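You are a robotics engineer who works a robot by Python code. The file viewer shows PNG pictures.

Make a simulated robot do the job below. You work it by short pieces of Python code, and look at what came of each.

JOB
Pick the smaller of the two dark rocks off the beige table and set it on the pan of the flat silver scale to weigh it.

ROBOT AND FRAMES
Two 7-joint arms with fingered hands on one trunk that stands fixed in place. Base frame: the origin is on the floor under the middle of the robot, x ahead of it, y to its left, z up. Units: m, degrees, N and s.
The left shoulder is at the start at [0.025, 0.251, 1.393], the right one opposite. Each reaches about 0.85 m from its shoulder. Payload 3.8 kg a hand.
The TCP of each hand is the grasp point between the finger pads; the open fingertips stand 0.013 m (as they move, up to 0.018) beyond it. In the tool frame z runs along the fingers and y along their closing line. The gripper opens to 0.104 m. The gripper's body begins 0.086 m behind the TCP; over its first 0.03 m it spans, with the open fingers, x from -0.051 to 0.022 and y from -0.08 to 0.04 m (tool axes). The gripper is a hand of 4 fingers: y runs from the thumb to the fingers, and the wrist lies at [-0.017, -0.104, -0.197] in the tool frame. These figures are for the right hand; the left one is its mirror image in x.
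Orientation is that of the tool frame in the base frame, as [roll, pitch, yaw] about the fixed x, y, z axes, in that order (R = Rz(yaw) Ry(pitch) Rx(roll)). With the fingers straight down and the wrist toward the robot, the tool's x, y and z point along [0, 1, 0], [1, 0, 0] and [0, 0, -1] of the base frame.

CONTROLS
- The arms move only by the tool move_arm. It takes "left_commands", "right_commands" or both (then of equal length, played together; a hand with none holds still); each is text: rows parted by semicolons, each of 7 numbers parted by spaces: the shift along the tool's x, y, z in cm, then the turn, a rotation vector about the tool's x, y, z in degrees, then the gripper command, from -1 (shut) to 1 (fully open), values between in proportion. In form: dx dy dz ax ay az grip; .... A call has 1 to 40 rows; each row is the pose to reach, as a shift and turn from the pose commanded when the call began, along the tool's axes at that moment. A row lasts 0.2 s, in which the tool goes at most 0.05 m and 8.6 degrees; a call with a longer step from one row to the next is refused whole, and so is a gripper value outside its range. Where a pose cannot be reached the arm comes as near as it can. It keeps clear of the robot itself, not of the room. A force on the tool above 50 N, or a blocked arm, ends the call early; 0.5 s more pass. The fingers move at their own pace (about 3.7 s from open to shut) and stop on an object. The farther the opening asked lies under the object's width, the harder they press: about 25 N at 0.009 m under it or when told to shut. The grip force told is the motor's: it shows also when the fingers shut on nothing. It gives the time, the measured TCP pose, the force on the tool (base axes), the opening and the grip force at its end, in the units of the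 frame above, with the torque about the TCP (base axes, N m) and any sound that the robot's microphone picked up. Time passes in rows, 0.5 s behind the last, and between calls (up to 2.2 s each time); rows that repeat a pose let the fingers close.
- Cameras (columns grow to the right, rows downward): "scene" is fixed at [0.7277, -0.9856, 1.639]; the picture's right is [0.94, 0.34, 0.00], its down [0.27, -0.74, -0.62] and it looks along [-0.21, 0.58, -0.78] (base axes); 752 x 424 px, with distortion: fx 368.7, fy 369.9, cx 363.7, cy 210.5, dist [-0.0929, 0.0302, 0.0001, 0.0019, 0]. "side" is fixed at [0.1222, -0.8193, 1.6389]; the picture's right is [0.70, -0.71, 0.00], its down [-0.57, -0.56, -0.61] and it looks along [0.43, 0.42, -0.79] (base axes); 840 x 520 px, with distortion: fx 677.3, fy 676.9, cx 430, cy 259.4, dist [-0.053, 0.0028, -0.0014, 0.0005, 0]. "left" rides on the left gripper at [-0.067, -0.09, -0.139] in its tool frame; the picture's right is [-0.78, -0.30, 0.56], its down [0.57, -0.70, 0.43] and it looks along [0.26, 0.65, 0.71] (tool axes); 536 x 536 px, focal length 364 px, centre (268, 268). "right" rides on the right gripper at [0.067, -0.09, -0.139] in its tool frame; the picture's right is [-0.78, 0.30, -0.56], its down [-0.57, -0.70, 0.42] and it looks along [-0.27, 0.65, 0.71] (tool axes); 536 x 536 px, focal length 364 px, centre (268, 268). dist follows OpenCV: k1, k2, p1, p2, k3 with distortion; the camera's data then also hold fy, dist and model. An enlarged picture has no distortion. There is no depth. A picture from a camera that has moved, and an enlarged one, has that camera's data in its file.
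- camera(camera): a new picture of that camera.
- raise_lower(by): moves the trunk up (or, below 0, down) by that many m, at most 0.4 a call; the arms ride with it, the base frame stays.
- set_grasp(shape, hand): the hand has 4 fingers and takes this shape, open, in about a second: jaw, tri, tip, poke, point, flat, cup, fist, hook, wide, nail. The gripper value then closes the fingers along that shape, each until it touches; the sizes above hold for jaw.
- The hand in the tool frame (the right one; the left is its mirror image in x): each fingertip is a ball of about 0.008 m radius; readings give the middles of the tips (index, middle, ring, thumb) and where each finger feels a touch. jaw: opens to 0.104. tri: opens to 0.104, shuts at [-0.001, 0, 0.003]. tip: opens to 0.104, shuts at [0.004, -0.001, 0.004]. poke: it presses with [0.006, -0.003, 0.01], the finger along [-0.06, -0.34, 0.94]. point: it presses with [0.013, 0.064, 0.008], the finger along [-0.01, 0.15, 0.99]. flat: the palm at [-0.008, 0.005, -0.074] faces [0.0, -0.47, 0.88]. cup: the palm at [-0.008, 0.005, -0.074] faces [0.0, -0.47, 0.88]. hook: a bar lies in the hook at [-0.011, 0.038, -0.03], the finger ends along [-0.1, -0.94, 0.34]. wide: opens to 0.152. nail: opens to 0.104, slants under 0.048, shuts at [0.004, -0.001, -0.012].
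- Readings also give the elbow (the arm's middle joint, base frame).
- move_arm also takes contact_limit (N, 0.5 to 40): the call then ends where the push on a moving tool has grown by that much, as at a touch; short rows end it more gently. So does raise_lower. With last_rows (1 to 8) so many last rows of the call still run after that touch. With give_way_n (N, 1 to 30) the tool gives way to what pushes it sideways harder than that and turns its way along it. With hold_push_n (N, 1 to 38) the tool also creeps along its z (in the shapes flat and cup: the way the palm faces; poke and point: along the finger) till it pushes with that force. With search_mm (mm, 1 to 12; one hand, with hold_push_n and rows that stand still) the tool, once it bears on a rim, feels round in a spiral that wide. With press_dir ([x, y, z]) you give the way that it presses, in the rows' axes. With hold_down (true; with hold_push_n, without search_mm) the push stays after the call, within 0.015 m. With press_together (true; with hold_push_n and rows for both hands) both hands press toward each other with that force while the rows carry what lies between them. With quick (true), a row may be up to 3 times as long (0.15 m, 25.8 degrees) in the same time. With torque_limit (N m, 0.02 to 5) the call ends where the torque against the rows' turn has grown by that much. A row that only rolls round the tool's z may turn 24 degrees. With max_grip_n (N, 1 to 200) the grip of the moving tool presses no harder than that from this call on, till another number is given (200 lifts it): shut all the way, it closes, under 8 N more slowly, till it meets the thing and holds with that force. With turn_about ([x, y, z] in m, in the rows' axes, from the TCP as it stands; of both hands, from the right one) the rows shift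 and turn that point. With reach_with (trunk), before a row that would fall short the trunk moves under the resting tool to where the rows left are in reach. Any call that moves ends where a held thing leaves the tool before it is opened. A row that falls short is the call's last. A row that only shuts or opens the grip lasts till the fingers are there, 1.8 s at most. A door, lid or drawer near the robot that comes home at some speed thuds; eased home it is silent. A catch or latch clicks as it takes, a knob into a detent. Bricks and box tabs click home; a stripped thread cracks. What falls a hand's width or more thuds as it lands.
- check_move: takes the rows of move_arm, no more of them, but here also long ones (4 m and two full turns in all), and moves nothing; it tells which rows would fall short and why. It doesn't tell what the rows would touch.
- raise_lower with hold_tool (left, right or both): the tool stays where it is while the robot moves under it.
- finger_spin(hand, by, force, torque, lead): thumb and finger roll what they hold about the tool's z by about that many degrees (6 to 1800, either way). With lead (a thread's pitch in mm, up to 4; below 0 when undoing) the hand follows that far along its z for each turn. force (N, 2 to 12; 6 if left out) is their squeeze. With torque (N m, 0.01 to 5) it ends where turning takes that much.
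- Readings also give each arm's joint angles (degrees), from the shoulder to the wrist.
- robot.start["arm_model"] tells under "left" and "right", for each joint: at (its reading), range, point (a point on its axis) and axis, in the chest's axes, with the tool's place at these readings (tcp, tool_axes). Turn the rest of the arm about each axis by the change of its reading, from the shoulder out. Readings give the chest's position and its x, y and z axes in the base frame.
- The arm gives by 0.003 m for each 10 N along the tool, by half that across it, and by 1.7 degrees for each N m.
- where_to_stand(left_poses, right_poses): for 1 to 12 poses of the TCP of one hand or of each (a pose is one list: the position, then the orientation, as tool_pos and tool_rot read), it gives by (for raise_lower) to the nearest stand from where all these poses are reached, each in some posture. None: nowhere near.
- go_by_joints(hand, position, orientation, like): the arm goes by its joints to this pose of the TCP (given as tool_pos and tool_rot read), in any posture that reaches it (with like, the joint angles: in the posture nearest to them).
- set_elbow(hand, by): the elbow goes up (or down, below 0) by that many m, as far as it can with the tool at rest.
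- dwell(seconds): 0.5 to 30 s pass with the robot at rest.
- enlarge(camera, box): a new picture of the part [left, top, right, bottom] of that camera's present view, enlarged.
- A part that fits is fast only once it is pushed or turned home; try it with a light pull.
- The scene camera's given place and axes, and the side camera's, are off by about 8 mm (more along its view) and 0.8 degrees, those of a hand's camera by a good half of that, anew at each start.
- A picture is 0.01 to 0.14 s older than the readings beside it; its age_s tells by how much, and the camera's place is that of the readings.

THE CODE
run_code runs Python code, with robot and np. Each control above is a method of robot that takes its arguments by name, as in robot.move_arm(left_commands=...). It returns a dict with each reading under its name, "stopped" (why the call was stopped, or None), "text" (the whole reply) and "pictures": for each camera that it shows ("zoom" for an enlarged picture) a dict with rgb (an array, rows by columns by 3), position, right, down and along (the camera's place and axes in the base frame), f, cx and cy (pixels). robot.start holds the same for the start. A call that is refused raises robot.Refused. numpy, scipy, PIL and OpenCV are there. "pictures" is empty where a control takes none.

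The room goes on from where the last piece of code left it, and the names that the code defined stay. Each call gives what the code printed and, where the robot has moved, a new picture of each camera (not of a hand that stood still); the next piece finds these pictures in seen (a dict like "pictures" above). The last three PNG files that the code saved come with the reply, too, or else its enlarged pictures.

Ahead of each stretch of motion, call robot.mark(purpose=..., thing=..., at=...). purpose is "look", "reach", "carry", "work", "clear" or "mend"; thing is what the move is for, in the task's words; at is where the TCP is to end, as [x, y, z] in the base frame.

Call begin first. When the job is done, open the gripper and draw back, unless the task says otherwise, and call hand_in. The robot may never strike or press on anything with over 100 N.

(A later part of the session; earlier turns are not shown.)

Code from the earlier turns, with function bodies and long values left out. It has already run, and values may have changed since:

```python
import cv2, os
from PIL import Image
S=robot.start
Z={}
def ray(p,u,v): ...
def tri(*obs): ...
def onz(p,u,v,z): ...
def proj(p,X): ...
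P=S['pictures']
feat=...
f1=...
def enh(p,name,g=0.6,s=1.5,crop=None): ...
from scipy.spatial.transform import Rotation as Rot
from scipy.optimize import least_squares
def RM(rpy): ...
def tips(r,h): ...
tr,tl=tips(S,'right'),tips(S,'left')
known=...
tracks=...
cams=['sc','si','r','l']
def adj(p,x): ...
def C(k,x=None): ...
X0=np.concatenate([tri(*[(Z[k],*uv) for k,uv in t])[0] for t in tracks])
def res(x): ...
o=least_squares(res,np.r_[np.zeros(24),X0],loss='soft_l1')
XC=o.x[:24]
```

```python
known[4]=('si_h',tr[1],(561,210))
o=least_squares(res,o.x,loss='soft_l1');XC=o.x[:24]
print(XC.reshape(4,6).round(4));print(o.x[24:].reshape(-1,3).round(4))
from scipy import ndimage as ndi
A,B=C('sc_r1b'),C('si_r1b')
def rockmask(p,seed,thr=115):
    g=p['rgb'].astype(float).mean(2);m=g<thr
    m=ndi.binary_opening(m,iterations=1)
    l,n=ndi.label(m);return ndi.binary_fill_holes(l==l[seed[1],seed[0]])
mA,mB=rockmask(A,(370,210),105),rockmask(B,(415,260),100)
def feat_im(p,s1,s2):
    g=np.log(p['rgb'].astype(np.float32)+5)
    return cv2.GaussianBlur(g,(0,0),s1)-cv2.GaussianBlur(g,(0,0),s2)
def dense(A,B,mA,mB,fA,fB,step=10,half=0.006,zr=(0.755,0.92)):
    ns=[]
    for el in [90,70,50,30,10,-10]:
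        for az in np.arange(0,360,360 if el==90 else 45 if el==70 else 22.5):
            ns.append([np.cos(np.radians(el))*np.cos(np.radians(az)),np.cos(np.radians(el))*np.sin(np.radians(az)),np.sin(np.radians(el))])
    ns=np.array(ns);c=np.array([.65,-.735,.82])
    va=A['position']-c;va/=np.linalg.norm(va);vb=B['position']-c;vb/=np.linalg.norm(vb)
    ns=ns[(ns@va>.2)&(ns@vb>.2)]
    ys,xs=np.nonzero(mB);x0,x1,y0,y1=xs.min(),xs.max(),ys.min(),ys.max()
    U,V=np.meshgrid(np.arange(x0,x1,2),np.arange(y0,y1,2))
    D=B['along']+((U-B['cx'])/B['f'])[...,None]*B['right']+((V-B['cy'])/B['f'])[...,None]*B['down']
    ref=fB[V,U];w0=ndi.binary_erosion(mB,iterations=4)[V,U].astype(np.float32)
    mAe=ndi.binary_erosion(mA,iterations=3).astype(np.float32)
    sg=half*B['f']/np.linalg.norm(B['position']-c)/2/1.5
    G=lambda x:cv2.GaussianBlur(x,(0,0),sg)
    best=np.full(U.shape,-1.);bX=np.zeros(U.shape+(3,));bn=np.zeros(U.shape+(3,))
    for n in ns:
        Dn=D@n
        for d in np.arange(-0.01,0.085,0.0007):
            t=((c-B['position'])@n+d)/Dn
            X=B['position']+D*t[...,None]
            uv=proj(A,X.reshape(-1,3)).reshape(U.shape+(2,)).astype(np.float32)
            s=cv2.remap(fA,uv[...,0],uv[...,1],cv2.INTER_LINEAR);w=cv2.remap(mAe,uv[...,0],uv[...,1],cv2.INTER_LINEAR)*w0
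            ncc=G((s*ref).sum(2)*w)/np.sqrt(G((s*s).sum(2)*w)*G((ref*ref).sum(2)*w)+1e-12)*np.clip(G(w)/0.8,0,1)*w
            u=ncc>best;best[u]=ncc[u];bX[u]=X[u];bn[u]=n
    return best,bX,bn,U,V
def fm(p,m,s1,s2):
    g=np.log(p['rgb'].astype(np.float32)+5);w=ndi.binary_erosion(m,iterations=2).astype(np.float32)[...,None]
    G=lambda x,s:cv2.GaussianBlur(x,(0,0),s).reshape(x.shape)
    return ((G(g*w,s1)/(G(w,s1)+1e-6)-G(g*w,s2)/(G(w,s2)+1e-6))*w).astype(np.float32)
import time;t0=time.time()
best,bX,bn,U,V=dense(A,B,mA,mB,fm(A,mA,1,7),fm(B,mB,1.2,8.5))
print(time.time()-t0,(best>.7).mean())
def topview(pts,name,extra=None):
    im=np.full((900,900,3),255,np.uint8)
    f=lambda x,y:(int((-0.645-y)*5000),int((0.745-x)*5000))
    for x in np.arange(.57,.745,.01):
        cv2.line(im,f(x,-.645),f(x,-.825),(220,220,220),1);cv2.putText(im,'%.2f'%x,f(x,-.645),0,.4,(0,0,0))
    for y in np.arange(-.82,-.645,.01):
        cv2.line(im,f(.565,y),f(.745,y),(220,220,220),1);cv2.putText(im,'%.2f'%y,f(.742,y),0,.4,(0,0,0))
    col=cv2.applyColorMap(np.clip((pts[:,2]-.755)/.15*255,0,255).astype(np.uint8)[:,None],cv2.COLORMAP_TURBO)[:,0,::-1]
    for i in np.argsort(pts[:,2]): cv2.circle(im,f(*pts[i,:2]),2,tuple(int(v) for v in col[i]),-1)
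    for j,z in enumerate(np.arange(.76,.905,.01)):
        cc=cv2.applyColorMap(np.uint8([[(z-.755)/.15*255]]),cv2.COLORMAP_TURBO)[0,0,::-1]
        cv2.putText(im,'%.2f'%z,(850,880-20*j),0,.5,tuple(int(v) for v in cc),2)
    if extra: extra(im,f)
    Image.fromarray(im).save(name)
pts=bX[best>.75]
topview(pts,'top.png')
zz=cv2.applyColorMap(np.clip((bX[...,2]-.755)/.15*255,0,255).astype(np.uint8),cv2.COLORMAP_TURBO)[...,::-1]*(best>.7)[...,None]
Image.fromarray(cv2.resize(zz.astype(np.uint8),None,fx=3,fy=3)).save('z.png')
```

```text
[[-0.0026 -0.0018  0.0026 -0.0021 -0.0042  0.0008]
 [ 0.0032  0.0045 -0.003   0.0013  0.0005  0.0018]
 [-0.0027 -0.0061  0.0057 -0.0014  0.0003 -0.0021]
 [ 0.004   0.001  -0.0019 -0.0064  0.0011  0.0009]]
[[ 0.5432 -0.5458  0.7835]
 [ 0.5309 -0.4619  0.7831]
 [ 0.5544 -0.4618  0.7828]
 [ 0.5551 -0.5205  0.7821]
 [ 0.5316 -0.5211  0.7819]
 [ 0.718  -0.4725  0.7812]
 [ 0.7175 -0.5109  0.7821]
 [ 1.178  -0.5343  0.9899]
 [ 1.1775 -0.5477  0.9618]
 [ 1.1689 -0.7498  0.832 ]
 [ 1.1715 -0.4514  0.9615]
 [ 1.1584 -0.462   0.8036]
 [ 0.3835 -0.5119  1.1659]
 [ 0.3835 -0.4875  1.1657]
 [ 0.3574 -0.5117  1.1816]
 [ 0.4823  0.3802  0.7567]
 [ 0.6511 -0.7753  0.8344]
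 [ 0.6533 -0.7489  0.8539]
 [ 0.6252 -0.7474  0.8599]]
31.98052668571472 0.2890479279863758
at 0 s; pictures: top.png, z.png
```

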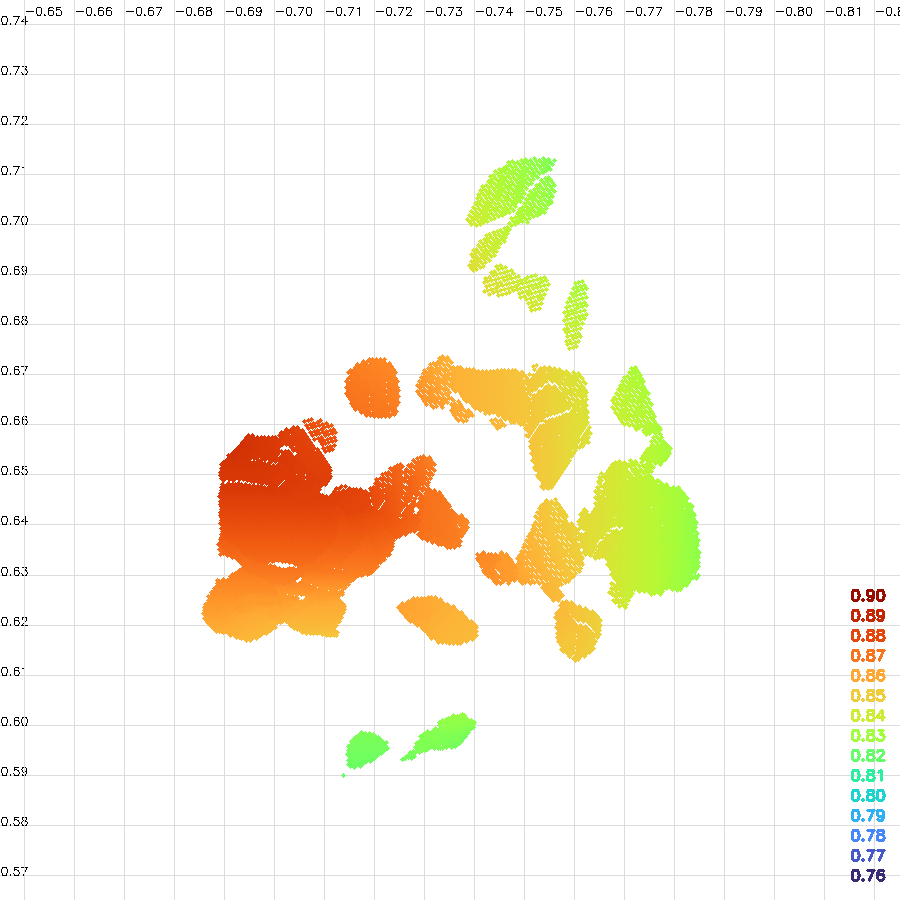

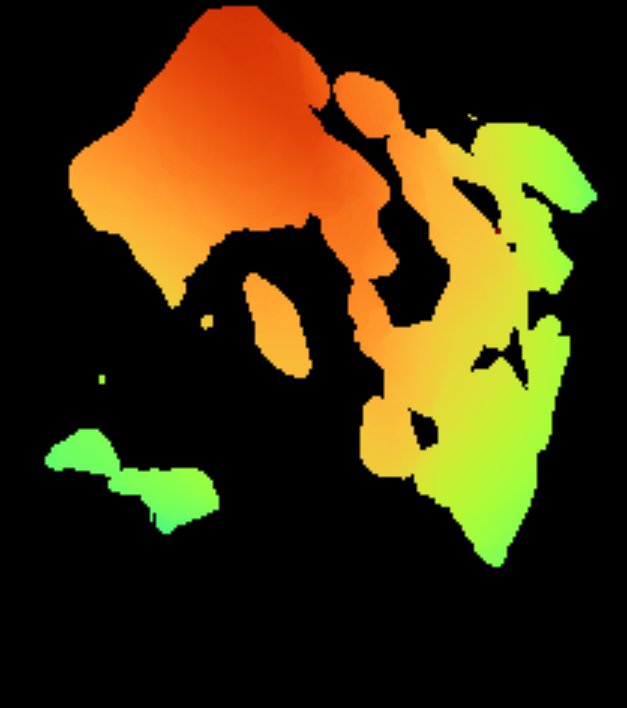

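```python
a,b=C('sc_r1'),C('si_r1')
for k,(x,y) in f1.items(): print(k,tri((a,*x),(b,*y)))
print('scale corners',[onz(C('si_s'),u,v,.782).tolist() for u,v in [(432,22),(702,207),(402,502),(135,278)]])
# table edge
for z in [.75,.755,.76,.765]:
    print(z,onz(C('sc_r1'),133,0,z),onz(C('sc_r1'),0,275,z),onz(C('si_c'),0,366,z),onz(C('si_c'),178,518,z),onz(C('si_s'),0,290,z),onz(C('r_s'),0,425,z))
print('carton',onz(C('si_c'),412,518,.757),onz(C('si_c'),839,97,.757),onz(C('sc_c'),430,312,.757))
for yaw in [0,18,40,70,110]:
    print(yaw,robot.where_to_stand(right_poses=[[.65,-.735,.80,180,0,yaw],[.65,-.735,.95,180,0,yaw],[.645,-.49,.83,180,0,yaw]])['text'])
g=np.mgrid[.55:.76:.002,-.83:-.62:.002,.757:.92:.002].reshape(3,-1).T
def inside(p,m,g):
    uv=proj(p,g).round().astype(int);ok=(uv[:,0]>=0)&(uv[:,0]<m.shape[1])&(uv[:,1]>=0)&(uv[:,1]<m.shape[0])
    r=np.zeros(len(g),bool);r[ok]=m[uv[ok,1],uv[ok,0]];return r
H=g[inside(A,mA,g)&inside(B,mB,g)]
print(len(H)*8e-9,H.mean(0),H.min(0),H.max(0))
topview(H,'hull.png')
```

```text
spike (array([ 0.5831, -0.7104,  0.8168]), [0.0001, 0.0001])
corner (array([ 0.6264, -0.7936,  0.8141]), [0.0003, 0.0003])
cornerR (array([ 0.7245, -0.7622,  0.8126]), [0.0006, 0.0006])
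crack (array([ 0.6415, -0.7291,  0.8616]), [0.001, 0.001])
top (array([ 0.6499, -0.692 ,  0.8956]), [0.0017, 0.0017])
topL (array([ 0.6197, -0.6826,  0.8572]), [0.0005, 0.0005])
cen (array([ 0.6514, -0.7339,  0.8106]), [0.0019, 0.0019])
scale corners [[0.7359, -0.4078, 0.782], [0.7377, -0.5748, 0.782], [0.5178, -0.5749, 0.782], [0.519, -0.4099, 0.782]]
0.75 [ 0.4768 -0.6438  0.75  ] [ 0.4755 -0.806   0.75  ] [ 0.4862 -0.724   0.75  ] [ 0.4866 -0.825   0.75  ] [ 0.4832 -0.3531  0.75  ] [ 0.4879 -0.4192  0.75  ]
0.755 [ 0.4782 -0.6457  0.755 ] [ 0.4769 -0.807   0.755 ] [ 0.4841 -0.7245  0.755 ] [ 0.4845 -0.825   0.755 ] [ 0.4812 -0.3557  0.755 ] [ 0.4857 -0.4193  0.755 ]
0.76 [ 0.4796 -0.6477  0.76  ] [ 0.4783 -0.808   0.76  ] [ 0.4821 -0.7251  0.76  ] [ 0.4825 -0.8249  0.76  ] [ 0.4792 -0.3583  0.76  ] [ 0.4834 -0.4193  0.76  ]
0.765 [ 0.481  -0.6496  0.765 ] [ 0.4797 -0.809   0.765 ] [ 0.4801 -0.7256  0.765 ] [ 0.4805 -0.8248  0.765 ] [ 0.4772 -0.3609  0.765 ] [ 0.4812 -0.4193  0.765 ]
carton [ 0.558  -0.9006  0.757 ] [ 0.9045 -0.9503  0.757 ] [ 0.4838 -0.8855  0.757 ]
0 by: None
18 by: None
40 by: None
70 by: None
110 by: None
0.001419824 [ 0.64951877 -0.73553306  0.8217033 ] [ 0.584 -0.792  0.757] [ 0.73  -0.67   0.919]
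at 0 s; pictures: scene, side, hull.png
```

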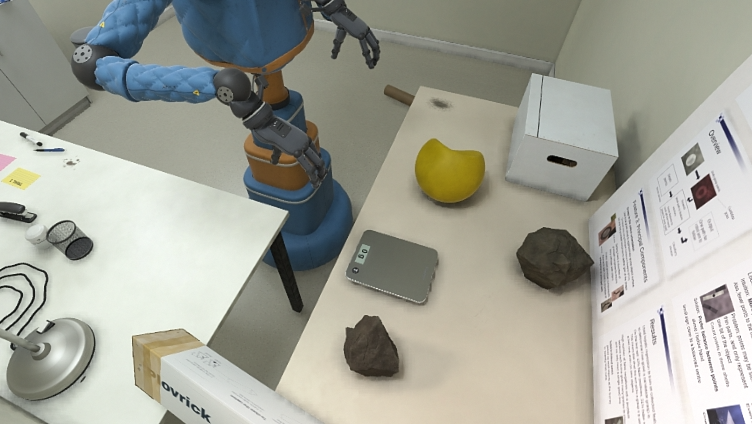

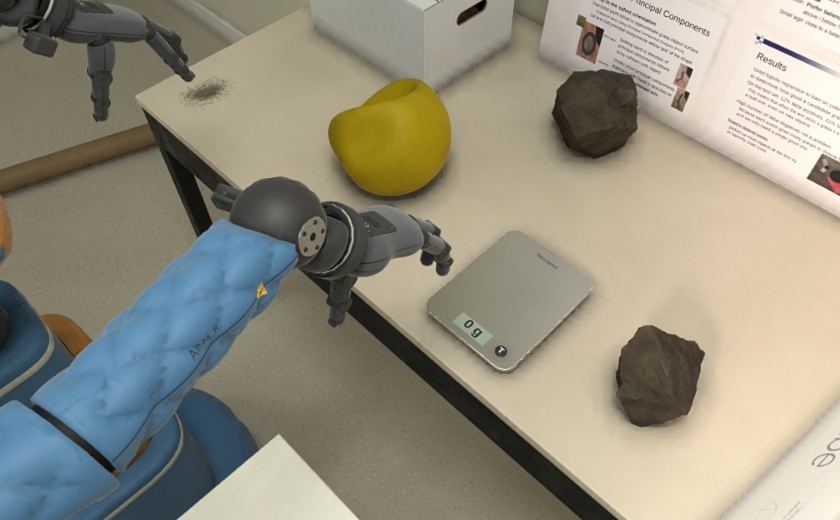

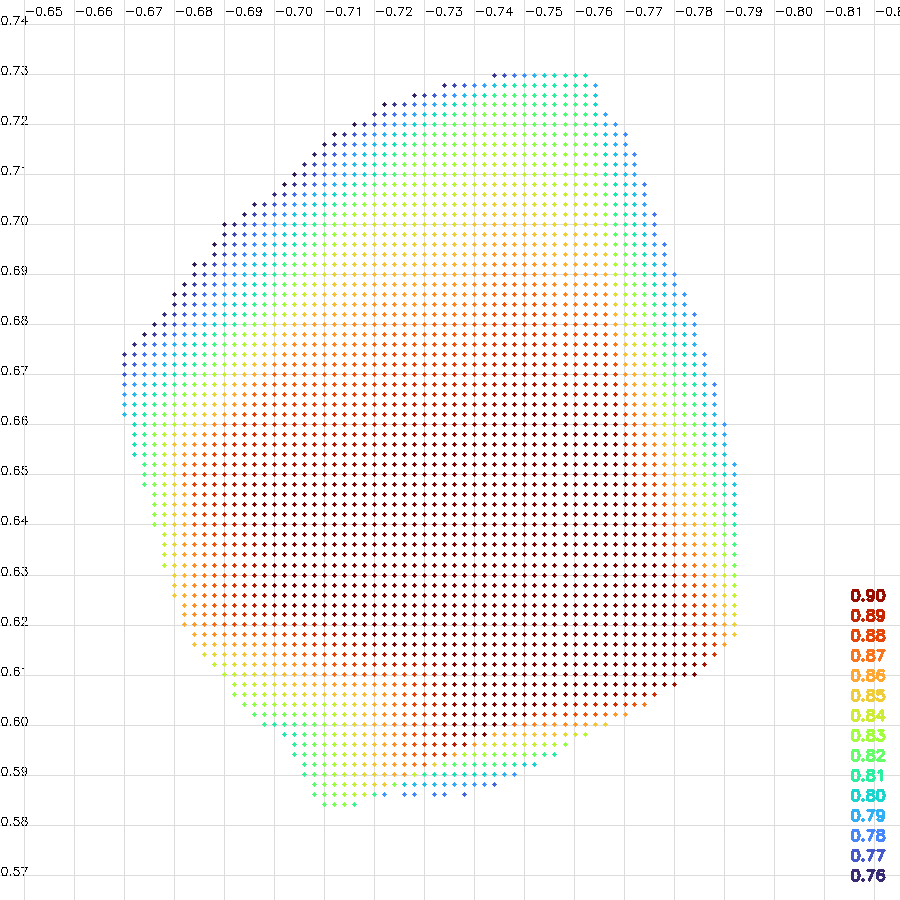

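```python
def rpy(R): return Rot.from_matrix(R).as_euler('xyz',degrees=True)
for yaw in [0,18,40,70]:
    out=[]
    for p in [[.65,-.735,.80],[.65,-.735,.88],[.65,-.735,.95],[.645,-.49,.83]]:
        r=robot.where_to_stand(right_poses=[p+[180,0,yaw]]);out.append(r['text'])
    print(yaw,out)
AM=S['arm_model']['right']
def fk(q,AM=AM):
    R=np.eye(3);t=np.zeros(3);pts=[]
    for i in range(7):
        p=np.array(AM['point'][i]);pts.append(R@p+t)
        ax=np.array(AM['axis'][i]);Ri=Rot.from_rotvec(ax/np.linalg.norm(ax)*np.radians(q[i]-AM['at'][i])).as_matrix()
        t=R@(p-Ri@p)+t;R=R@Ri
    return R@np.array(AM['tcp'])+t,R@np.array(AM['tool_axes']).T,np.array(pts)
for e in [2,10,20,40,60]:
    q=list(AM['at']);q[3]=e;p=fk(q)[2];print(e,np.linalg.norm(p[5]-p[1]))
```

```text
0 ['by: None', 'by: None', 'by: None', 'by: -0.5']
18 ['by: -0.5', 'by: None', 'by: None', 'by: -0.4']
40 ['by: -0.5', 'by: None', 'by: None', 'by: -0.4']
70 ['by: None', 'by: None', 'by: None', 'by: -0.4']
2 0.6208289687384093
10 0.6227028196354082
20 0.6207859641031414
40 0.6028518679245191
60 0.5666334438953557
at 0 s; pictures: scene, side
```

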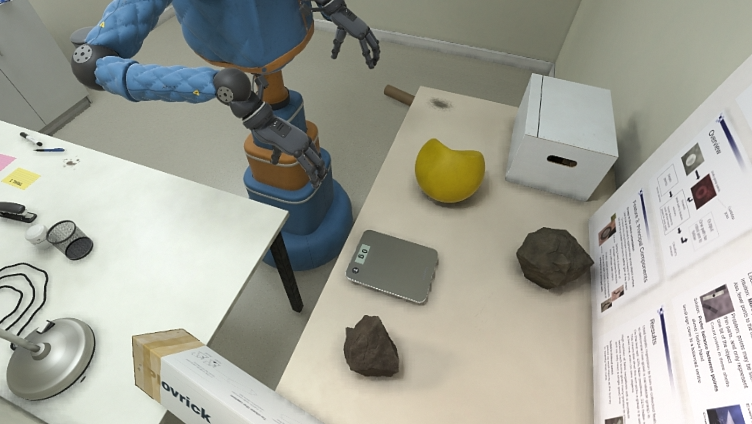

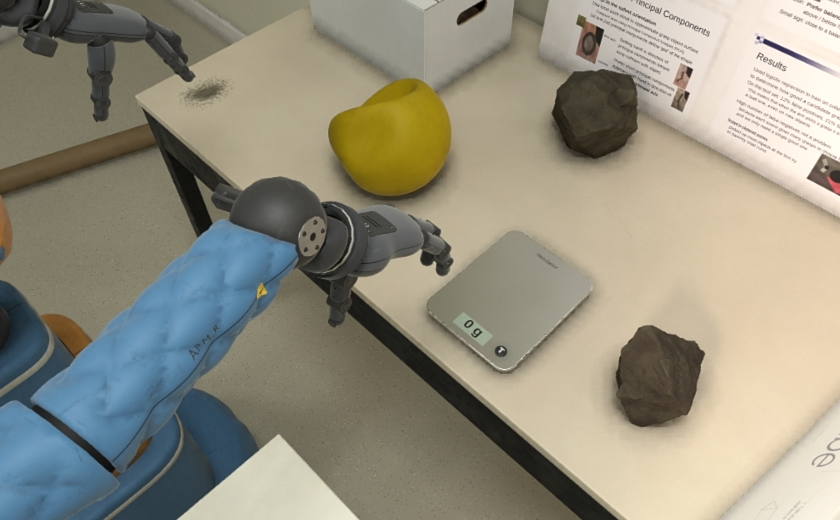

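```python
print('white corner',tri((C('sc_0'),288,210),(C('si_0'),280,435)))
zc=tri((C('sc_0'),288,210),(C('si_0'),280,435))[0][2]
print([onz(C('sc_0'),u,v,zc).tolist() for u,v in [(0,120),(200,350),(78,245),(50,358),(15,213)]])
def Rg(yaw,lean=0,pitch=0):
    # lean: about closing axis, fingers toward tool +x ; pitch: fingers toward tool +y
    return RM([180,0,yaw])@Rot.from_euler('y',lean,degrees=True).as_matrix()@Rot.from_euler('x',-pitch,degrees=True).as_matrix()
for yaw,lean,pit in [(18,15,0),(18,25,0),(18,35,0),(18,45,0),(18,60,0),(5,35,0),(5,50,0),(18,35,-15),(18,50,-15)]:
    out=[]
    R=Rg(yaw,lean,pit)
    for p in [[.65,-.735,.80],[.65,-.735,.86],[.645,-.49,.83]]:
        r=robot.where_to_stand(right_poses=[p+list(rpy(R))]);out.append(r['by'])
    w=np.array([.65,-.735,.8])+R@[-.017,-.104,-.197]
    print(yaw,lean,pit,out,w.round(3),np.hypot(w[0]-.025,w[1]+.251).round(3))
```

```text
white corner (array([ 0.2493, -0.3885,  0.7197]), [0.0028, 0.0028])
[[-1.168, -0.3826, 0.7197], [0.2443, -0.8637, 0.7197], [-0.3104, -0.7395, 0.7197], [-0.1091, -1.0281, 0.7197], [-0.6278, -0.7229, 0.7197]]
18 15 0 [-0.5, -0.5, -0.3] [ 0.554 -0.657  0.986] 0.667
18 25 0 [-0.5, -0.5, -0.3] [ 0.524 -0.667  0.971] 0.649
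18 35 0 [-0.5, -0.5, -0.3] [ 0.497 -0.675  0.952] 0.635
18 45 0 [-0.5, -0.5, -0.3] [ 0.474 -0.683  0.927] 0.623
18 60 0 [-0.5, -0.5, -0.3] [ 0.448 -0.691  0.884] 0.61
5 35 0 [-0.5, -0.5, -0.3] [ 0.514 -0.642  0.952] 0.627
5 50 0 [-0.5, -0.5, -0.3] [ 0.48  -0.646  0.914] 0.602
18 35 -15 [-0.5, None, -0.3] [ 0.503 -0.731  0.968] 0.677
18 50 -15 [-0.5, -0.5, -0.3] [ 0.466 -0.743  0.927] 0.661
at 0 s; pictures: scene, side
```

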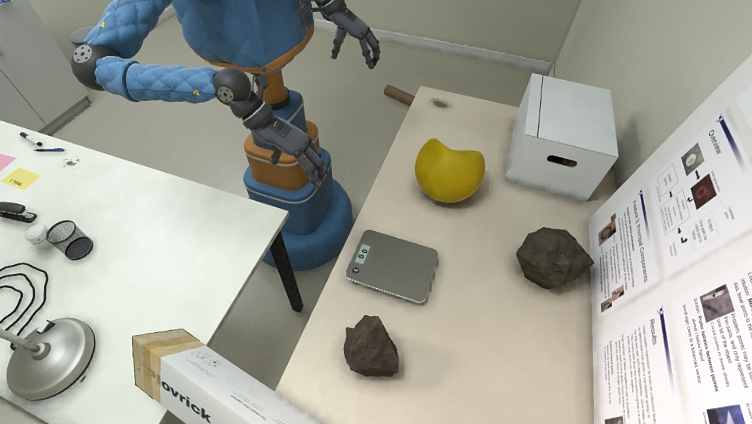

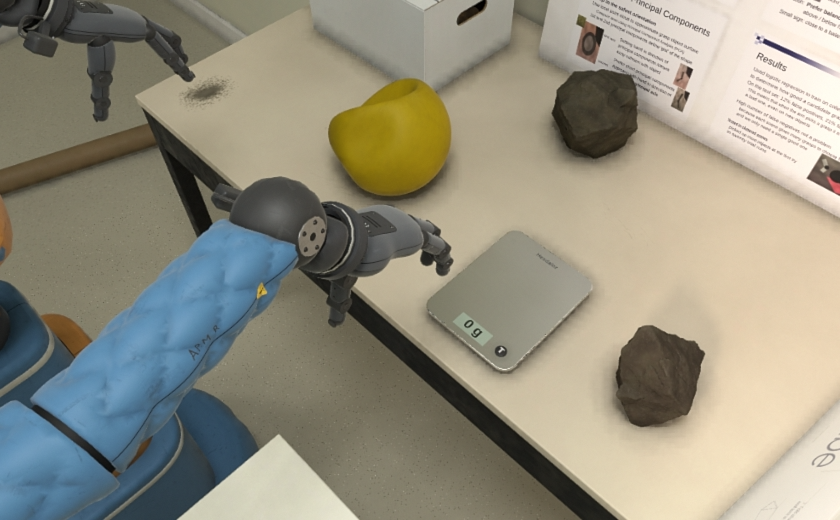

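```python
from scipy.interpolate import CubicSpline, PchipInterpolator
last=S
def cur(): return np.array(last['right_tool_pos']),RM(last['right_tool_rot'])
def rows(wps,grip,step=0.035,astep=7.0,start=None,ease=True,nmin=2):
    p0,R0=cur() if start is None else start
    V=np.array([np.zeros(6)]+[np.r_[R0.T@(np.array(p)-p0),Rot.from_matrix(R0.T@R).as_rotvec(degrees=True)] for p,R in wps])
    d=np.diff(V,axis=0);L=np.r_[0,np.cumsum(np.maximum(np.maximum(np.linalg.norm(d[:,:3],axis=1)/step,np.linalg.norm(d[:,3:],axis=1)/astep),1e-3))]
    sp=PchipInterpolator(L,V)
    n=max(nmin,int(np.ceil(L[-1]*(1.2 if ease else 1))))
    t=np.arange(1,n+1)/n
    if ease: t=0.65*t+0.35*(1-np.cos(np.pi*t))/2
    W=sp(t*L[-1])
    g=np.linspace(grip[0],grip[1],n+1)[1:] if isinstance(grip,tuple) else [grip]*n
    return '; '.join('%.3f %.3f %.3f %.3f %.3f %.3f %.3f'%(*(w[:3]*100),*w[3:],gg) for w,gg in zip(W,g))
def show(r):
    global last;last=r
    for k in ['stopped','clock','right_tool_pos','right_tool_rot','right_wrist_force','right_moment','right_width','right_finger_force','right_fingertips','right_joint angles','right_elbow','left_tool_pos','left_elbow','chest position','chest axes','trunk travel left (down, up)']:
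        print(k,r.get(k))
    for k in r:
        if k not in S: print('+',k,r[k])
R1=Rg(25,20,0);p1=[.505,-.60,1.06]
cmd=rows([(p1,R1)],1)
print(cmd.count(';')+1,robot.check_move(right_commands=cmd)['text'])
```

```text
12 every row is in reach
right fingertips at the last pose, as now bent (base frame): [[0.54, -0.647, 1.062], [0.522, -0.657, 1.054], [0.5, -0.666, 1.049], [0.479, -0.544, 1.06]]
at 0 s; pictures: scene, side
```

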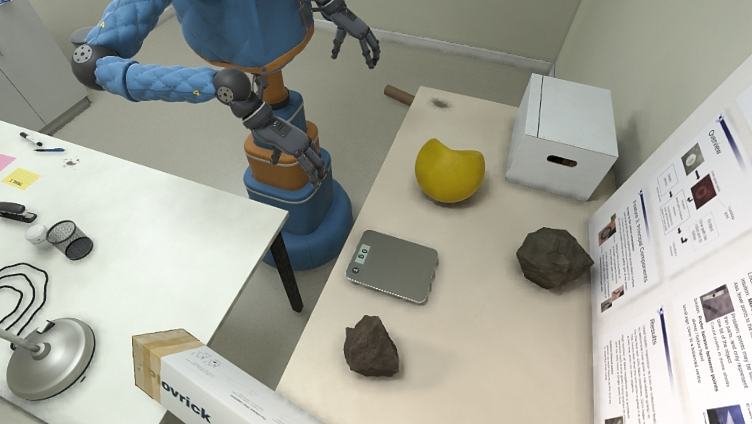

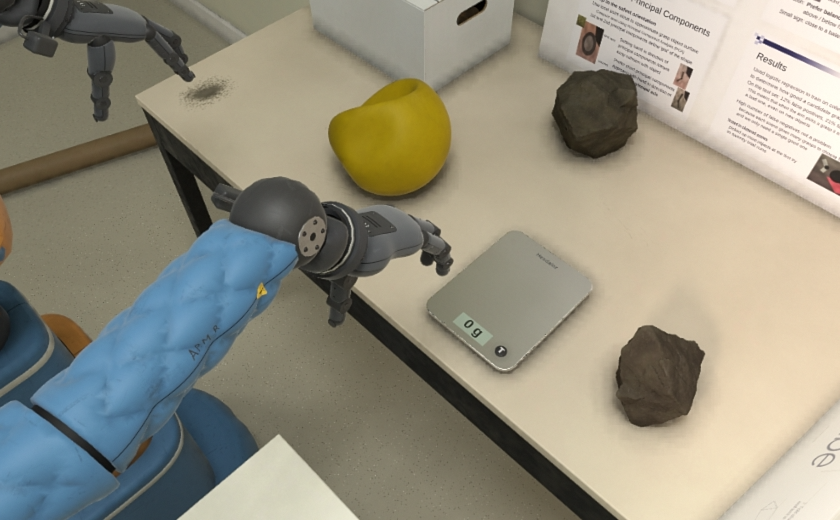

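```python
robot.mark(purpose='reach',thing='the smaller dark rock',at=[.65,-.735,.80])
r=robot.set_grasp(shape='wide',hand='right');last=r
r=robot.move_arm(right_commands=rows([(p1,R1)],1));show(r);r_look1=r
Z['r_1']=r['pictures']['right']
u,v=proj(Z['r_1'],[.65,-.733,.82])[0];print(u,v)
Z['r_1z']=robot.enlarge(camera='right',box=[int(u-80),int(v-80),int(u+80),int(v+80)])['pictures']['zoom']
enh(Z['r_1z'],'a.png',s=2)
```

```text
stopped None
clock 4.4
right_tool_pos [0.5034, -0.5995, 1.0598]
right_tool_rot [179.7, -20.2, 24.9]
right_wrist_force [0.4, -0.2, 0.1]
right_moment [0.0, 0.01, 0.01]
right_width 0.1514
right_finger_force 0.1
right_fingertips [[0.0153, 0.0833, -0.0152], [-0.0098, 0.0847, -0.0129], [-0.0373, 0.0831, -0.0175], [-0.0003, -0.0842, -0.0137]]
right_joint angles [10.4, 47.3, 7.2, 90.1, 21.8, -70.6, 67.9]
right_elbow [0.0921, -0.487, 1.1854]
left_tool_pos [0.3589, -0.071, 1.0895]
left_elbow [0.1846, 0.1817, 1.1162]
chest position [0.0086, -0.0029, 1.3914]
chest axes [[0.9999, 0.0001, -0.0156], [0.0, 1.0, 0.0018], [0.0156, -0.0018, 0.9999]]
trunk travel left (down, up) [-0.543, 0.213]
+ right joints allow a turn about the tool's z of [100.0, -50.0]
Traceback (most recent call last):
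  File "code15", line 5, in <module>
    Z['r_1']=r['pictures']['right']
             ~~~~~~~~~~~~~^^^^^^^^^
KeyError: 'right'
at 4 s; pictures: scene, right, side
```

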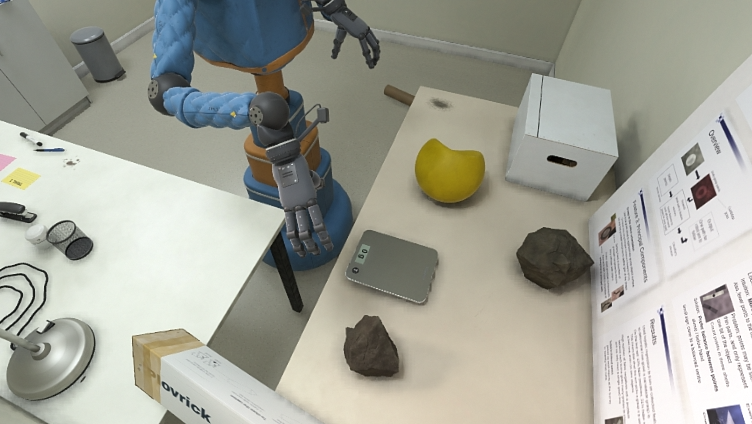

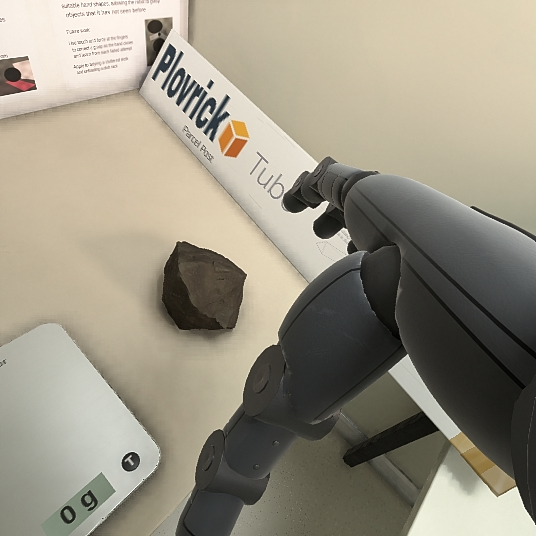

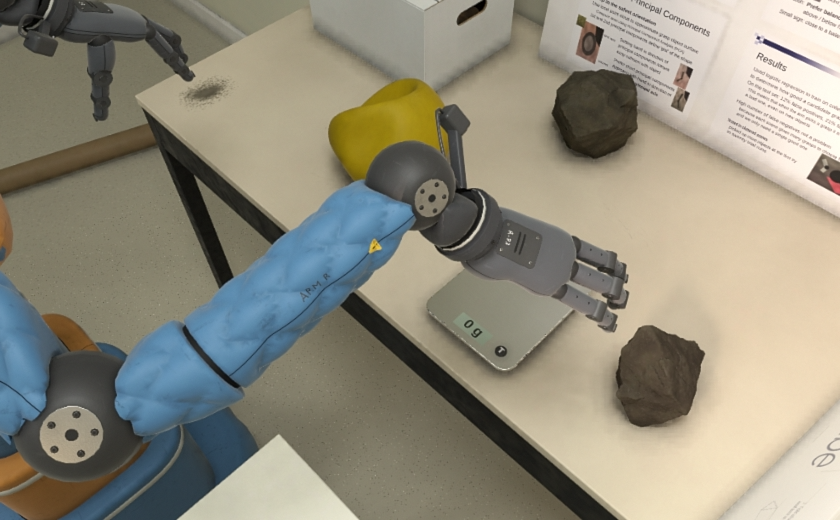

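```python
Z['r_1']=seen['right']
Z['r_1z']=robot.enlarge(camera='right',box=[148,230,260,342])['pictures']['zoom']
Z['r_1s']=robot.enlarge(camera='right',box=[20,410,146,536])['pictures']['zoom']
def enh(p,name,s=2,lo=.02,hi=.4,g=.8):
    im=(np.clip((p['rgb']/255-lo)/(hi-lo),0,1)**g*255).astype(np.uint8)
    Image.fromarray(cv2.resize(im,None,fx=s,fy=s,interpolation=cv2.INTER_CUBIC)).save(name)
enh(Z['r_1z'],'a.png');Image.fromarray(Z['r_1s']['rgb']).save('b.png')
KP={k:tri((C('sc_r1'),*x),(C('si_r1'),*y))[0] for k,(x,y) in f1.items()}
for k,X in KP.items(): print(k,X,2*proj(Z['r_1z'],X).round())
```

```text
spike [ 0.5831 -0.7104  0.8168] [[780. 956.]]
corner [ 0.6264 -0.7936  0.8141] [[982. 436.]]
cornerR [ 0.7245 -0.7622  0.8126] [[378. 114.]]
crack [ 0.6415 -0.7291  0.8616] [[634. 384.]]
top [ 0.6499 -0.692   0.8956] [[384. 312.]]
topL [ 0.6197 -0.6826  0.8572] [[460. 714.]]
cen [ 0.6514 -0.7339  0.8106] [[558. 540.]]
at 4 s; pictures: a.png, b.png
```

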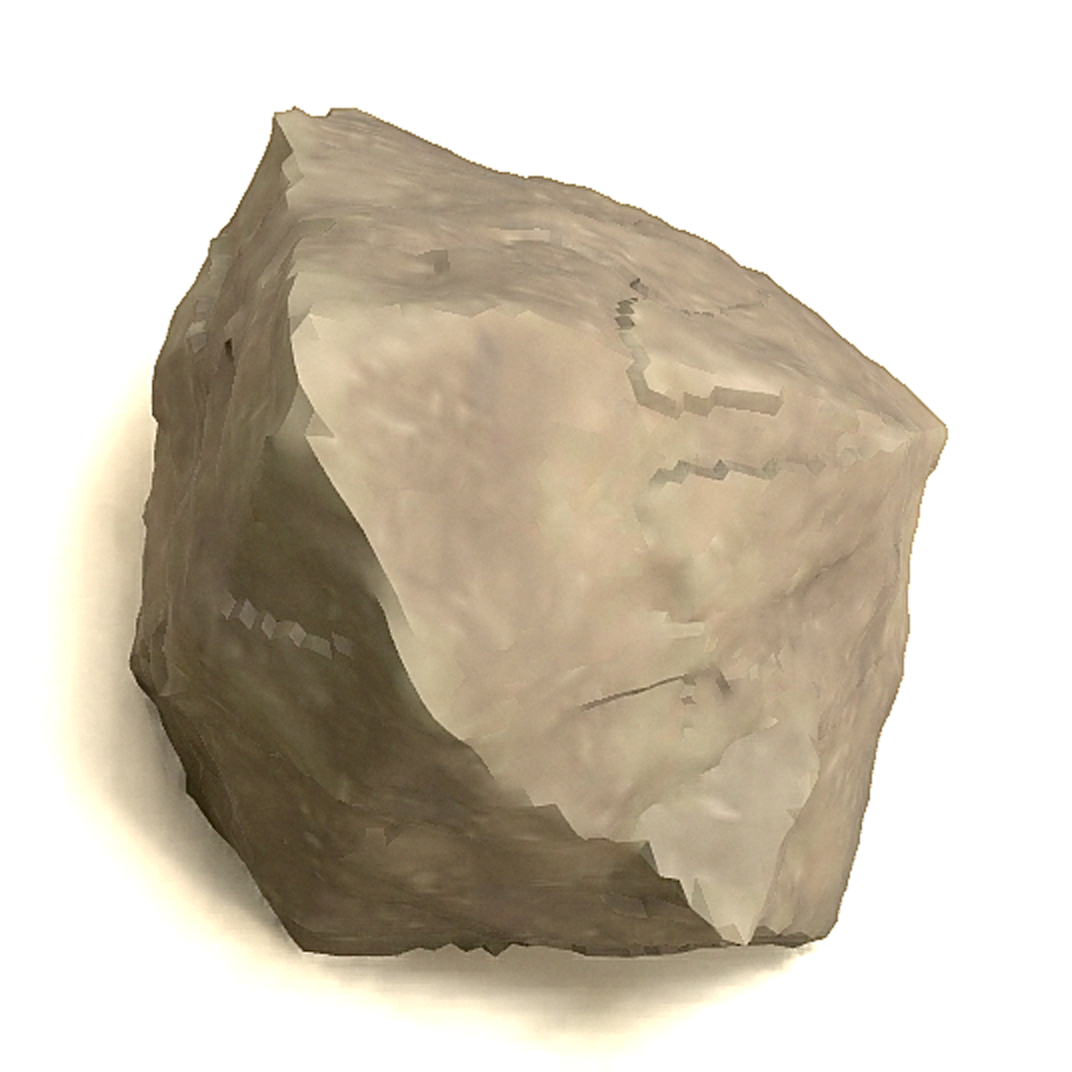

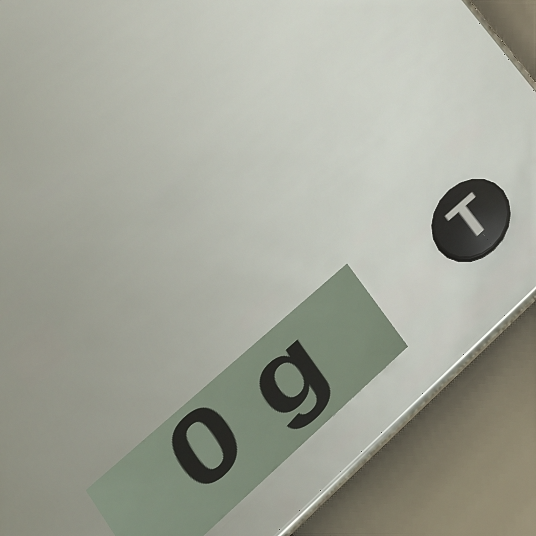

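```python
r=robot.raise_lower(by=-0.38,hold_tool='right');show(r);print(r['text'])
```

```text
stopped None
clock 10.8
right_tool_pos [0.505, -0.599, 1.0618]
right_tool_rot [179.9, -20.1, 25.0]
right_wrist_force [-0.1, 0.1, 0.3]
right_moment [0.0, -0.02, 0.01]
right_width 0.1514
right_finger_force 0.1
right_fingertips [[0.0153, 0.0833, -0.0152], [-0.0098, 0.0847, -0.0129], [-0.0373, 0.0831, -0.0175], [-0.0003, -0.0842, -0.0137]]
right_joint angles [79.8, 74.1, -8.6, 97.7, 50.2, -115.9, 62.5]
right_elbow [0.2157, -0.5586, 0.995]
left_tool_pos [0.366, -0.0702, 0.6463]
left_elbow [0.2047, 0.1838, 0.7039]
chest position [0.1031, -0.0022, 1.0114]
chest axes [[0.9634, 0.0005, -0.2681], [0.0, 1.0, 0.002], [0.2681, -0.0019, 0.9634]]
trunk travel left (down, up) [-0.163, 0.593]
clock: 10.8
left_tool_pos: [0.366, -0.0702, 0.6463]
left_tool_rot: [-168.1, -0.1, 90.0]
left_wrist_force: [0.4, 0.2, -0.7]
left_moment: [0.01, 0.01, 0.0]
left_width: 0.1036
left_finger_force: 0.1
left_shape: jaw
left_fingertips: [[-0.0124, 0.0595, 0.002], [0.0108, 0.0597, 0.0044], [0.0352, 0.0597, -0.0006], [-0.0001, -0.0602, 0.0015]]
left_joint angles: [28.0, -7.9, -62.1, 115.4, -16.5, -115.2, 54.2]
left_elbow: [0.2047, 0.1838, 0.7039]
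right_tool_pos: [0.505, -0.599, 1.0618]
right_tool_rot: [179.9, -20.1, 25.0]
right_wrist_force: [-0.1, 0.1, 0.3]
right_moment: [0.0, -0.02, 0.01]
right_width: 0.1514
right_finger_force: 0.1
right_shape: wide
right_fingertips: [[0.0153, 0.0833, -0.0152], [-0.0098, 0.0847, -0.0129], [-0.0373, 0.0831, -0.0175], [-0.0003, -0.0842, -0.0137]]
right_joint angles: [79.8, 74.1, -8.6, 97.7, 50.2, -115.9, 62.5]
right_elbow: [0.2157, -0.5586, 0.995]
trunk travel left (down, up): [-0.163, 0.593]
chest position: [0.1031, -0.0022, 1.0114]
chest axes: [[0.9634, 0.0005, -0.2681], [0.0, 1.0, 0.002], [0.2681, -0.0019, 0.9634]]
at 11 s; pictures: scene, left, side
```

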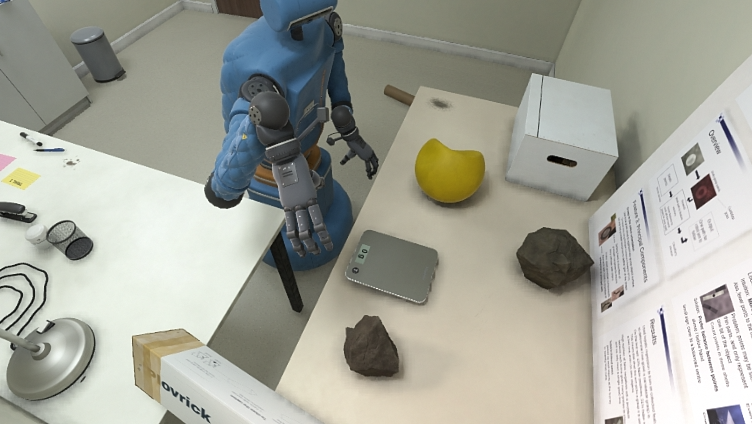

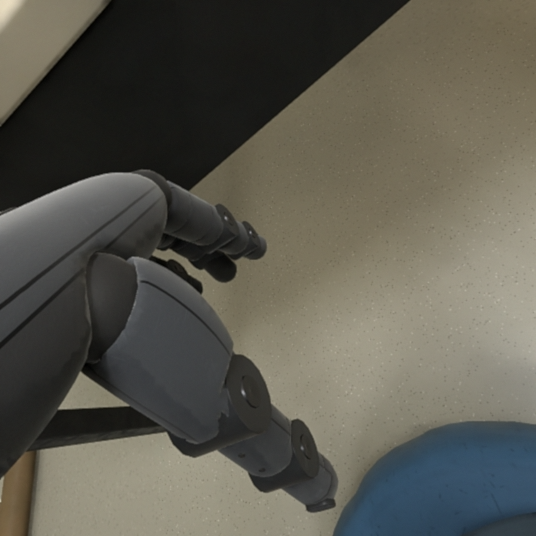

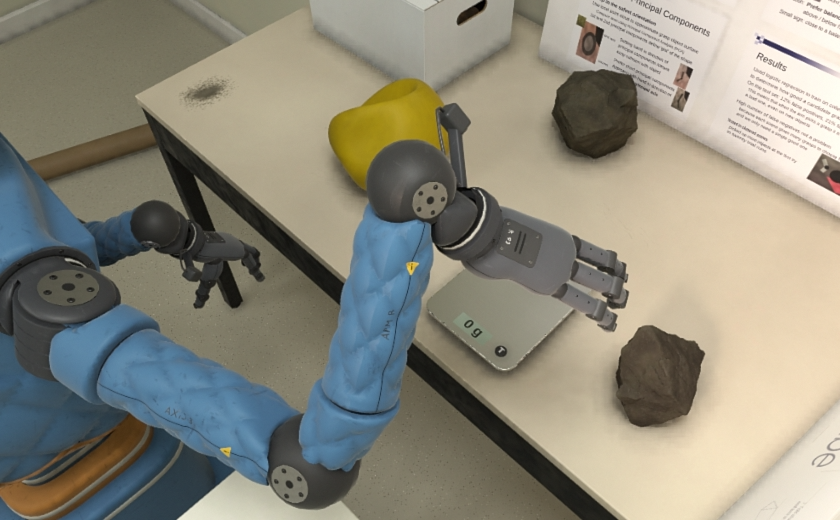

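```python
# hand camera correction expressed in the camera's own axes
def adjh(p,x):
    M=np.c_[p['right'],p['down'],p['along']];return adj(p,np.r_[M@x[:3],M@x[3:]])
def C(k,x=None):
    x=XC if x is None else x
    i=cams.index(k.split('_')[0]);return (adjh if i==2 else adj)(Z[k],x[6*i:6*i+6])
h=lambda u,v:(u/2,v/2)
tracks[0].append(('r_1s',(471,220)));tracks[2].append(('r_1s',(86,491)));tracks[3].append(('r_1s',(347,264)));tracks[4].append(('r_1s',(408,346)))
tracks[-1].append(('r_1z',h(781,402)))
tracks+=[[('si_r1b',h(555,443)),('r_1z',h(582,709))],[('si_r1b',h(806,488)),('r_1z',h(720,468))],[('si_r1b',h(643,100)),('r_1z',h(334,434))],
[('si_r1b',h(824,374)),('r_1z',h(642,397))],[('sc_r1b',h(448,204)),('si_r1b',h(432,685)),('r_1z',h(746,942))]]
t1=tips(r_look1,'right');known.append(('r_1',t1[0],(294,201)))
X0=np.concatenate([tri(*[(Z[k],*uv) for k,uv in t])[0] for t in tracks])
o=least_squares(res,np.r_[np.zeros(24),X0],loss='soft_l1');XC=o.x[:24]
print(XC.reshape(4,6).round(4));print(np.abs(o.fun).max(),o.fun[-40:].round(1));print(o.x[24:].reshape(-1,3).round(4))
A,B,Dc=C('sc_r1b'),C('si_r1b'),C('r_1z')
mD=rockmask(Dc,(268,268),84)
ov=Dc['rgb'].copy();ov[mD^ndi.binary_erosion(mD)]=[255,0,0];Image.fromarray(ov).save('m.png')
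H=g[inside(A,mA,g)&inside(B,mB,g)&inside(Dc,mD,g)&(g[:,2]>.761)]
b1=dense(A,B,mA,mB,fm(A,mA,1,7),fm(B,mB,1.2,8.5))
b2=dense(Dc,B,mD,mB,fm(Dc,mD,1.2,8.5),fm(B,mB,1.2,8.5))
pts=np.r_[b1[1][b1[0]>.65],b2[1][b2[0]>.65]]
topview(pts,'top.png')
print(len(H)*8e-9,H.mean(0))
```

```text
[[-0.0017 -0.0017 -0.0025  0.0003  0.0005 -0.0003]
 [ 0.0064  0.0039 -0.0044  0.0046  0.0063  0.0009]
 [ 0.0068  0.0006 -0.0061 -0.0092 -0.0024  0.0007]
 [ 0.0041  0.0007 -0.0018 -0.0047  0.0017  0.0019]]
1.8814222149795021 [ 0.  -0.1  0.6  0.3  0.6 -1.   0.4  0.7 -0.2  0.3 -0.1 -0.2 -0.1  0.8
 -0.8 -0.3  0.1 -0.3 -0.1  0.1 -0.  -0.1  0.4 -0.3  0.1  0.5  0.2 -0.2
  0.1  0.2 -0.2  0.2 -0.1 -0.2  0.2 -0.5 -0.2  0.7 -0.2 -0.4]
[[ 0.5407 -0.5444  0.7823]
 [ 0.5288 -0.4603  0.7817]
 [ 0.5525 -0.4601  0.7811]
 [ 0.5526 -0.5195  0.7811]
 [ 0.5291 -0.5197  0.7808]
 [ 0.7154 -0.4713  0.7792]
 [ 0.7148 -0.5097  0.7801]
 [ 1.1752 -0.5342  0.985 ]
 [ 1.1746 -0.5475  0.957 ]
 [ 1.1634 -0.7489  0.8278]
 [ 1.1688 -0.4513  0.9569]
 [ 1.1548 -0.4616  0.7992]
 [ 0.3837 -0.5117  1.165 ]
 [ 0.3837 -0.4874  1.1649]
 [ 0.3577 -0.5115  1.1807]
 [ 0.4806  0.3792  0.7594]
 [ 0.6485 -0.7737  0.8318]
 [ 0.6508 -0.7474  0.8515]
 [ 0.623  -0.7457  0.857 ]
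 [ 0.6101 -0.7024  0.8407]
 [ 0.6211 -0.7336  0.854 ]
 [ 0.642  -0.6855  0.8785]
 [ 0.6308 -0.7267  0.8649]
 [ 0.5802 -0.7086  0.8151]]
0.0010896480000000001 [ 0.647815   -0.72954003  0.81387974]
at 11 s; pictures: m.png, top.png
```

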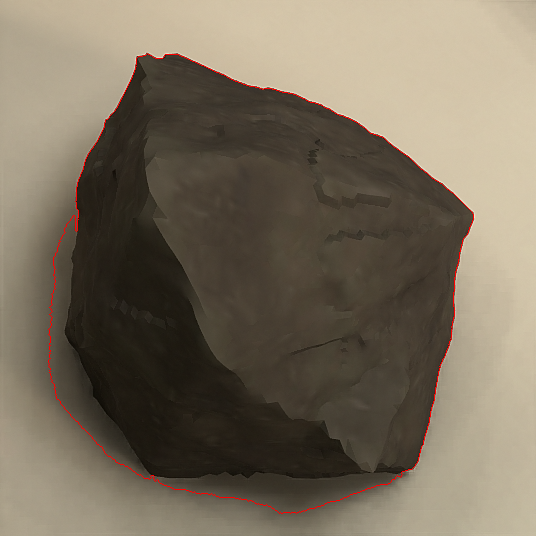

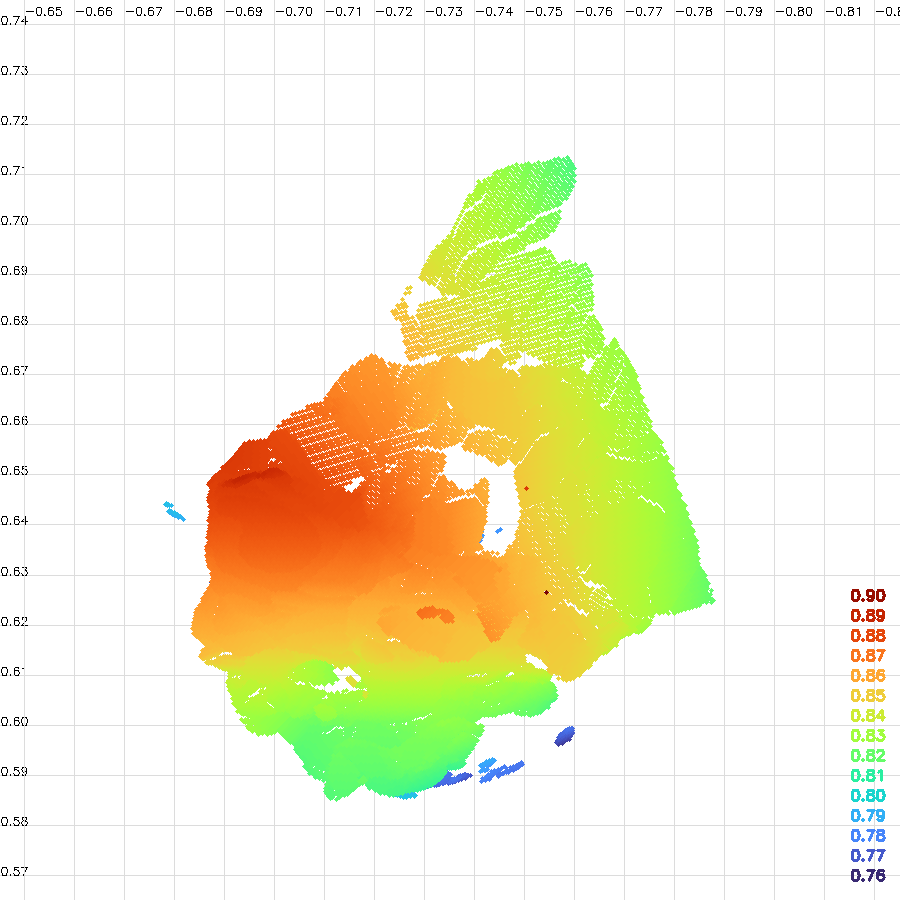

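```python
poly=np.array([(153,0),(153,415),(157,430),(143,517),(141,600),(131,662),(158,708),(186,770),(187,792),(245,858),(304,951),(400,955),(450,950),(497,954),(520,944),(620,957),(745,945),(800,947),(835,935),(1071,935),(1071,0)])/2
pm=np.zeros(mD.shape,np.uint8);cv2.fillPoly(pm,[poly.round().astype(np.int32)],1);mD2=mD&(pm>0)
print('V2',tri((Dc,*h(304,950)),(B,*h(428,490))))
print('V1',tri((Dc,*h(133,665)),(B,*h(537,205))))
print('V3',tri((Dc,*h(833,935)),(B,*h(570,955))),tri((Dc,*h(833,935)),(B,*h(570,955)),(A,*h(420,455))))
print('V4',tri((Dc,*h(155,380)),(A,*h(1020,430))))
for z in [.76,.77,.78]: print(onz(A,*h(668,772),z),onz(A,*h(975,778),z),onz(A,*h(810,704),z+.03))
KP={k:tri((C('sc_r1'),*x),(C('si_r1'),*y))[0] for k,(x,y) in f1.items()};print(KP)
H=g[inside(A,mA,g)&inside(B,mB,g)&inside(Dc,mD2,g)&(g[:,2]>.76)]
# carve with stereo depth
sc=np.maximum(b1[0],b2[0]);XX=np.where((b1[0]>b2[0])[...,None],b1[1],b2[1]);dep=(XX-B['position'])@B['along']
good=sc>.6;idx=ndi.distance_transform_edt(~good,return_indices=True);dep=ndi.median_filter(dep[tuple(idx[1])],9);far=idx[0]
uv=proj(B,H);iu=np.clip(((uv[:,0]-U[0,0])/2).round().astype(int),0,U.shape[1]-1);iv=np.clip(((uv[:,1]-V[0,0])/2).round().astype(int),0,U.shape[0]-1)
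H2=H[((H-B['position'])@B['along'])>dep[iv,iu]-.001]
print(len(H2)*8e-9,H2.mean(0))
COM=H2.mean(0)
def ex(im,f):
    for z in [.771,.791,.811,.831,.851,.871]:
        s=H2[np.abs(H2[:,2]-z)<.0009];m=np.zeros((900,900),np.uint8)
        for p in s: cv2.circle(m,f(*p[:2]),8,1,-1)
        cs,_=cv2.findContours(m,cv2.RETR_EXTERNAL,cv2.CHAIN_APPROX_SIMPLE)
        cc=cv2.applyColorMap(np.uint8([[(z-.755)/.15*255]]),cv2.COLORMAP_TURBO)[0,0,::-1]
        cv2.drawContours(im,[cv2.approxPolyDP(c,6,True) for c in cs],-1,tuple(int(v) for v in cc),2)
    cv2.circle(im,f(*COM[:2]),6,(0,0,0),-1)
topview(H2[:1],'sec.png',ex)
for yaw,lean in [(18,10),(18,20),(18,30),(10,20),(10,30),(10,45)]:
    R=Rg(yaw,lean,0);pg=np.array([.648,-.732,.79])
    print(yaw,lean,robot.check_move(right_commands=rows([(pg-R[:,2]*.11,R),(pg,R),(pg+[0,0,.06],R),([.645,-.49,.85],R),([.645,-.49,.81],R)],1,step=.04))['text'])
```

```text
V2 (array([ 0.6323, -0.6824,  0.7686]), [0.0009, 0.0009])
V1 (array([ 0.66  , -0.6735,  0.814 ]), [0.0012, 0.0012])
V3 (array([ 0.5854, -0.7424,  0.7668]), [0.0004, 0.0004]) (array([ 0.5856, -0.7427,  0.7661]), [0.0004, 0.0006, 0.0003])
V4 (array([ 0.7011, -0.7089,  0.805 ]), [0.0002, 0.0002])
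[ 0.6538 -0.7815  0.76  ] [ 0.711  -0.7617  0.76  ] [ 0.6777 -0.7676  0.79  ]
[ 0.6546 -0.7838  0.77  ] [ 0.7112 -0.7643  0.77  ] [ 0.6783 -0.7702  0.8   ]
[ 0.6554 -0.7862  0.78  ] [ 0.7114 -0.7669  0.78  ] [ 0.6789 -0.7728  0.81  ]
{'spike': array([ 0.5806, -0.7088,  0.8148]), 'corner': array([ 0.6238, -0.7918,  0.8116]), 'cornerR': array([ 0.7217, -0.7606,  0.8097]), 'crack': array([ 0.6391, -0.7276,  0.8592]), 'top': array([ 0.6477, -0.6907,  0.8933]), 'topL': array([ 0.6174, -0.6812,  0.8551]), 'cen': array([ 0.6488, -0.7322,  0.8082])}
0.0009070800000000001 [ 0.6526255  -0.7309363   0.80545251]
18 10 every row is in reach
right fingertips at the last pose, as now bent (base frame): [[0.68, -0.566, 0.826], [0.657, -0.575, 0.82], [0.631, -0.582, 0.819], [0.615, -0.412, 0.823]]
18 20 every row is in reach
right fingertips at the last pose, as now bent (base frame): [[0.677, -0.567, 0.828], [0.655, -0.575, 0.817], [0.63, -0.582, 0.812], [0.613, -0.412, 0.822]]
18 30 every row is in reach
right fingertips at the last pose, as now bent (base frame): [[0.674, -0.568, 0.83], [0.654, -0.576, 0.815], [0.63, -0.582, 0.805], [0.61, -0.413, 0.821]]
10 20 every row is in reach
right fingertips at the last pose, as now bent (base frame): [[0.666, -0.571, 0.828], [0.643, -0.576, 0.817], [0.618, -0.58, 0.812], [0.624, -0.409, 0.822]]
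10 30 every row is in reach
right fingertips at the last pose, as now bent (base frame): [[0.663, -0.572, 0.83], [0.642, -0.576, 0.815], [0.618, -0.58, 0.805], [0.622, -0.409, 0.821]]
10 45 every row is in reach
right fingertips at the last pose, as now bent (base frame): [[0.658, -0.573, 0.83], [0.641, -0.577, 0.81], [0.62, -0.579, 0.795], [0.619, -0.41, 0.819]]
at 11 s; pictures: scene, side, sec.png
```

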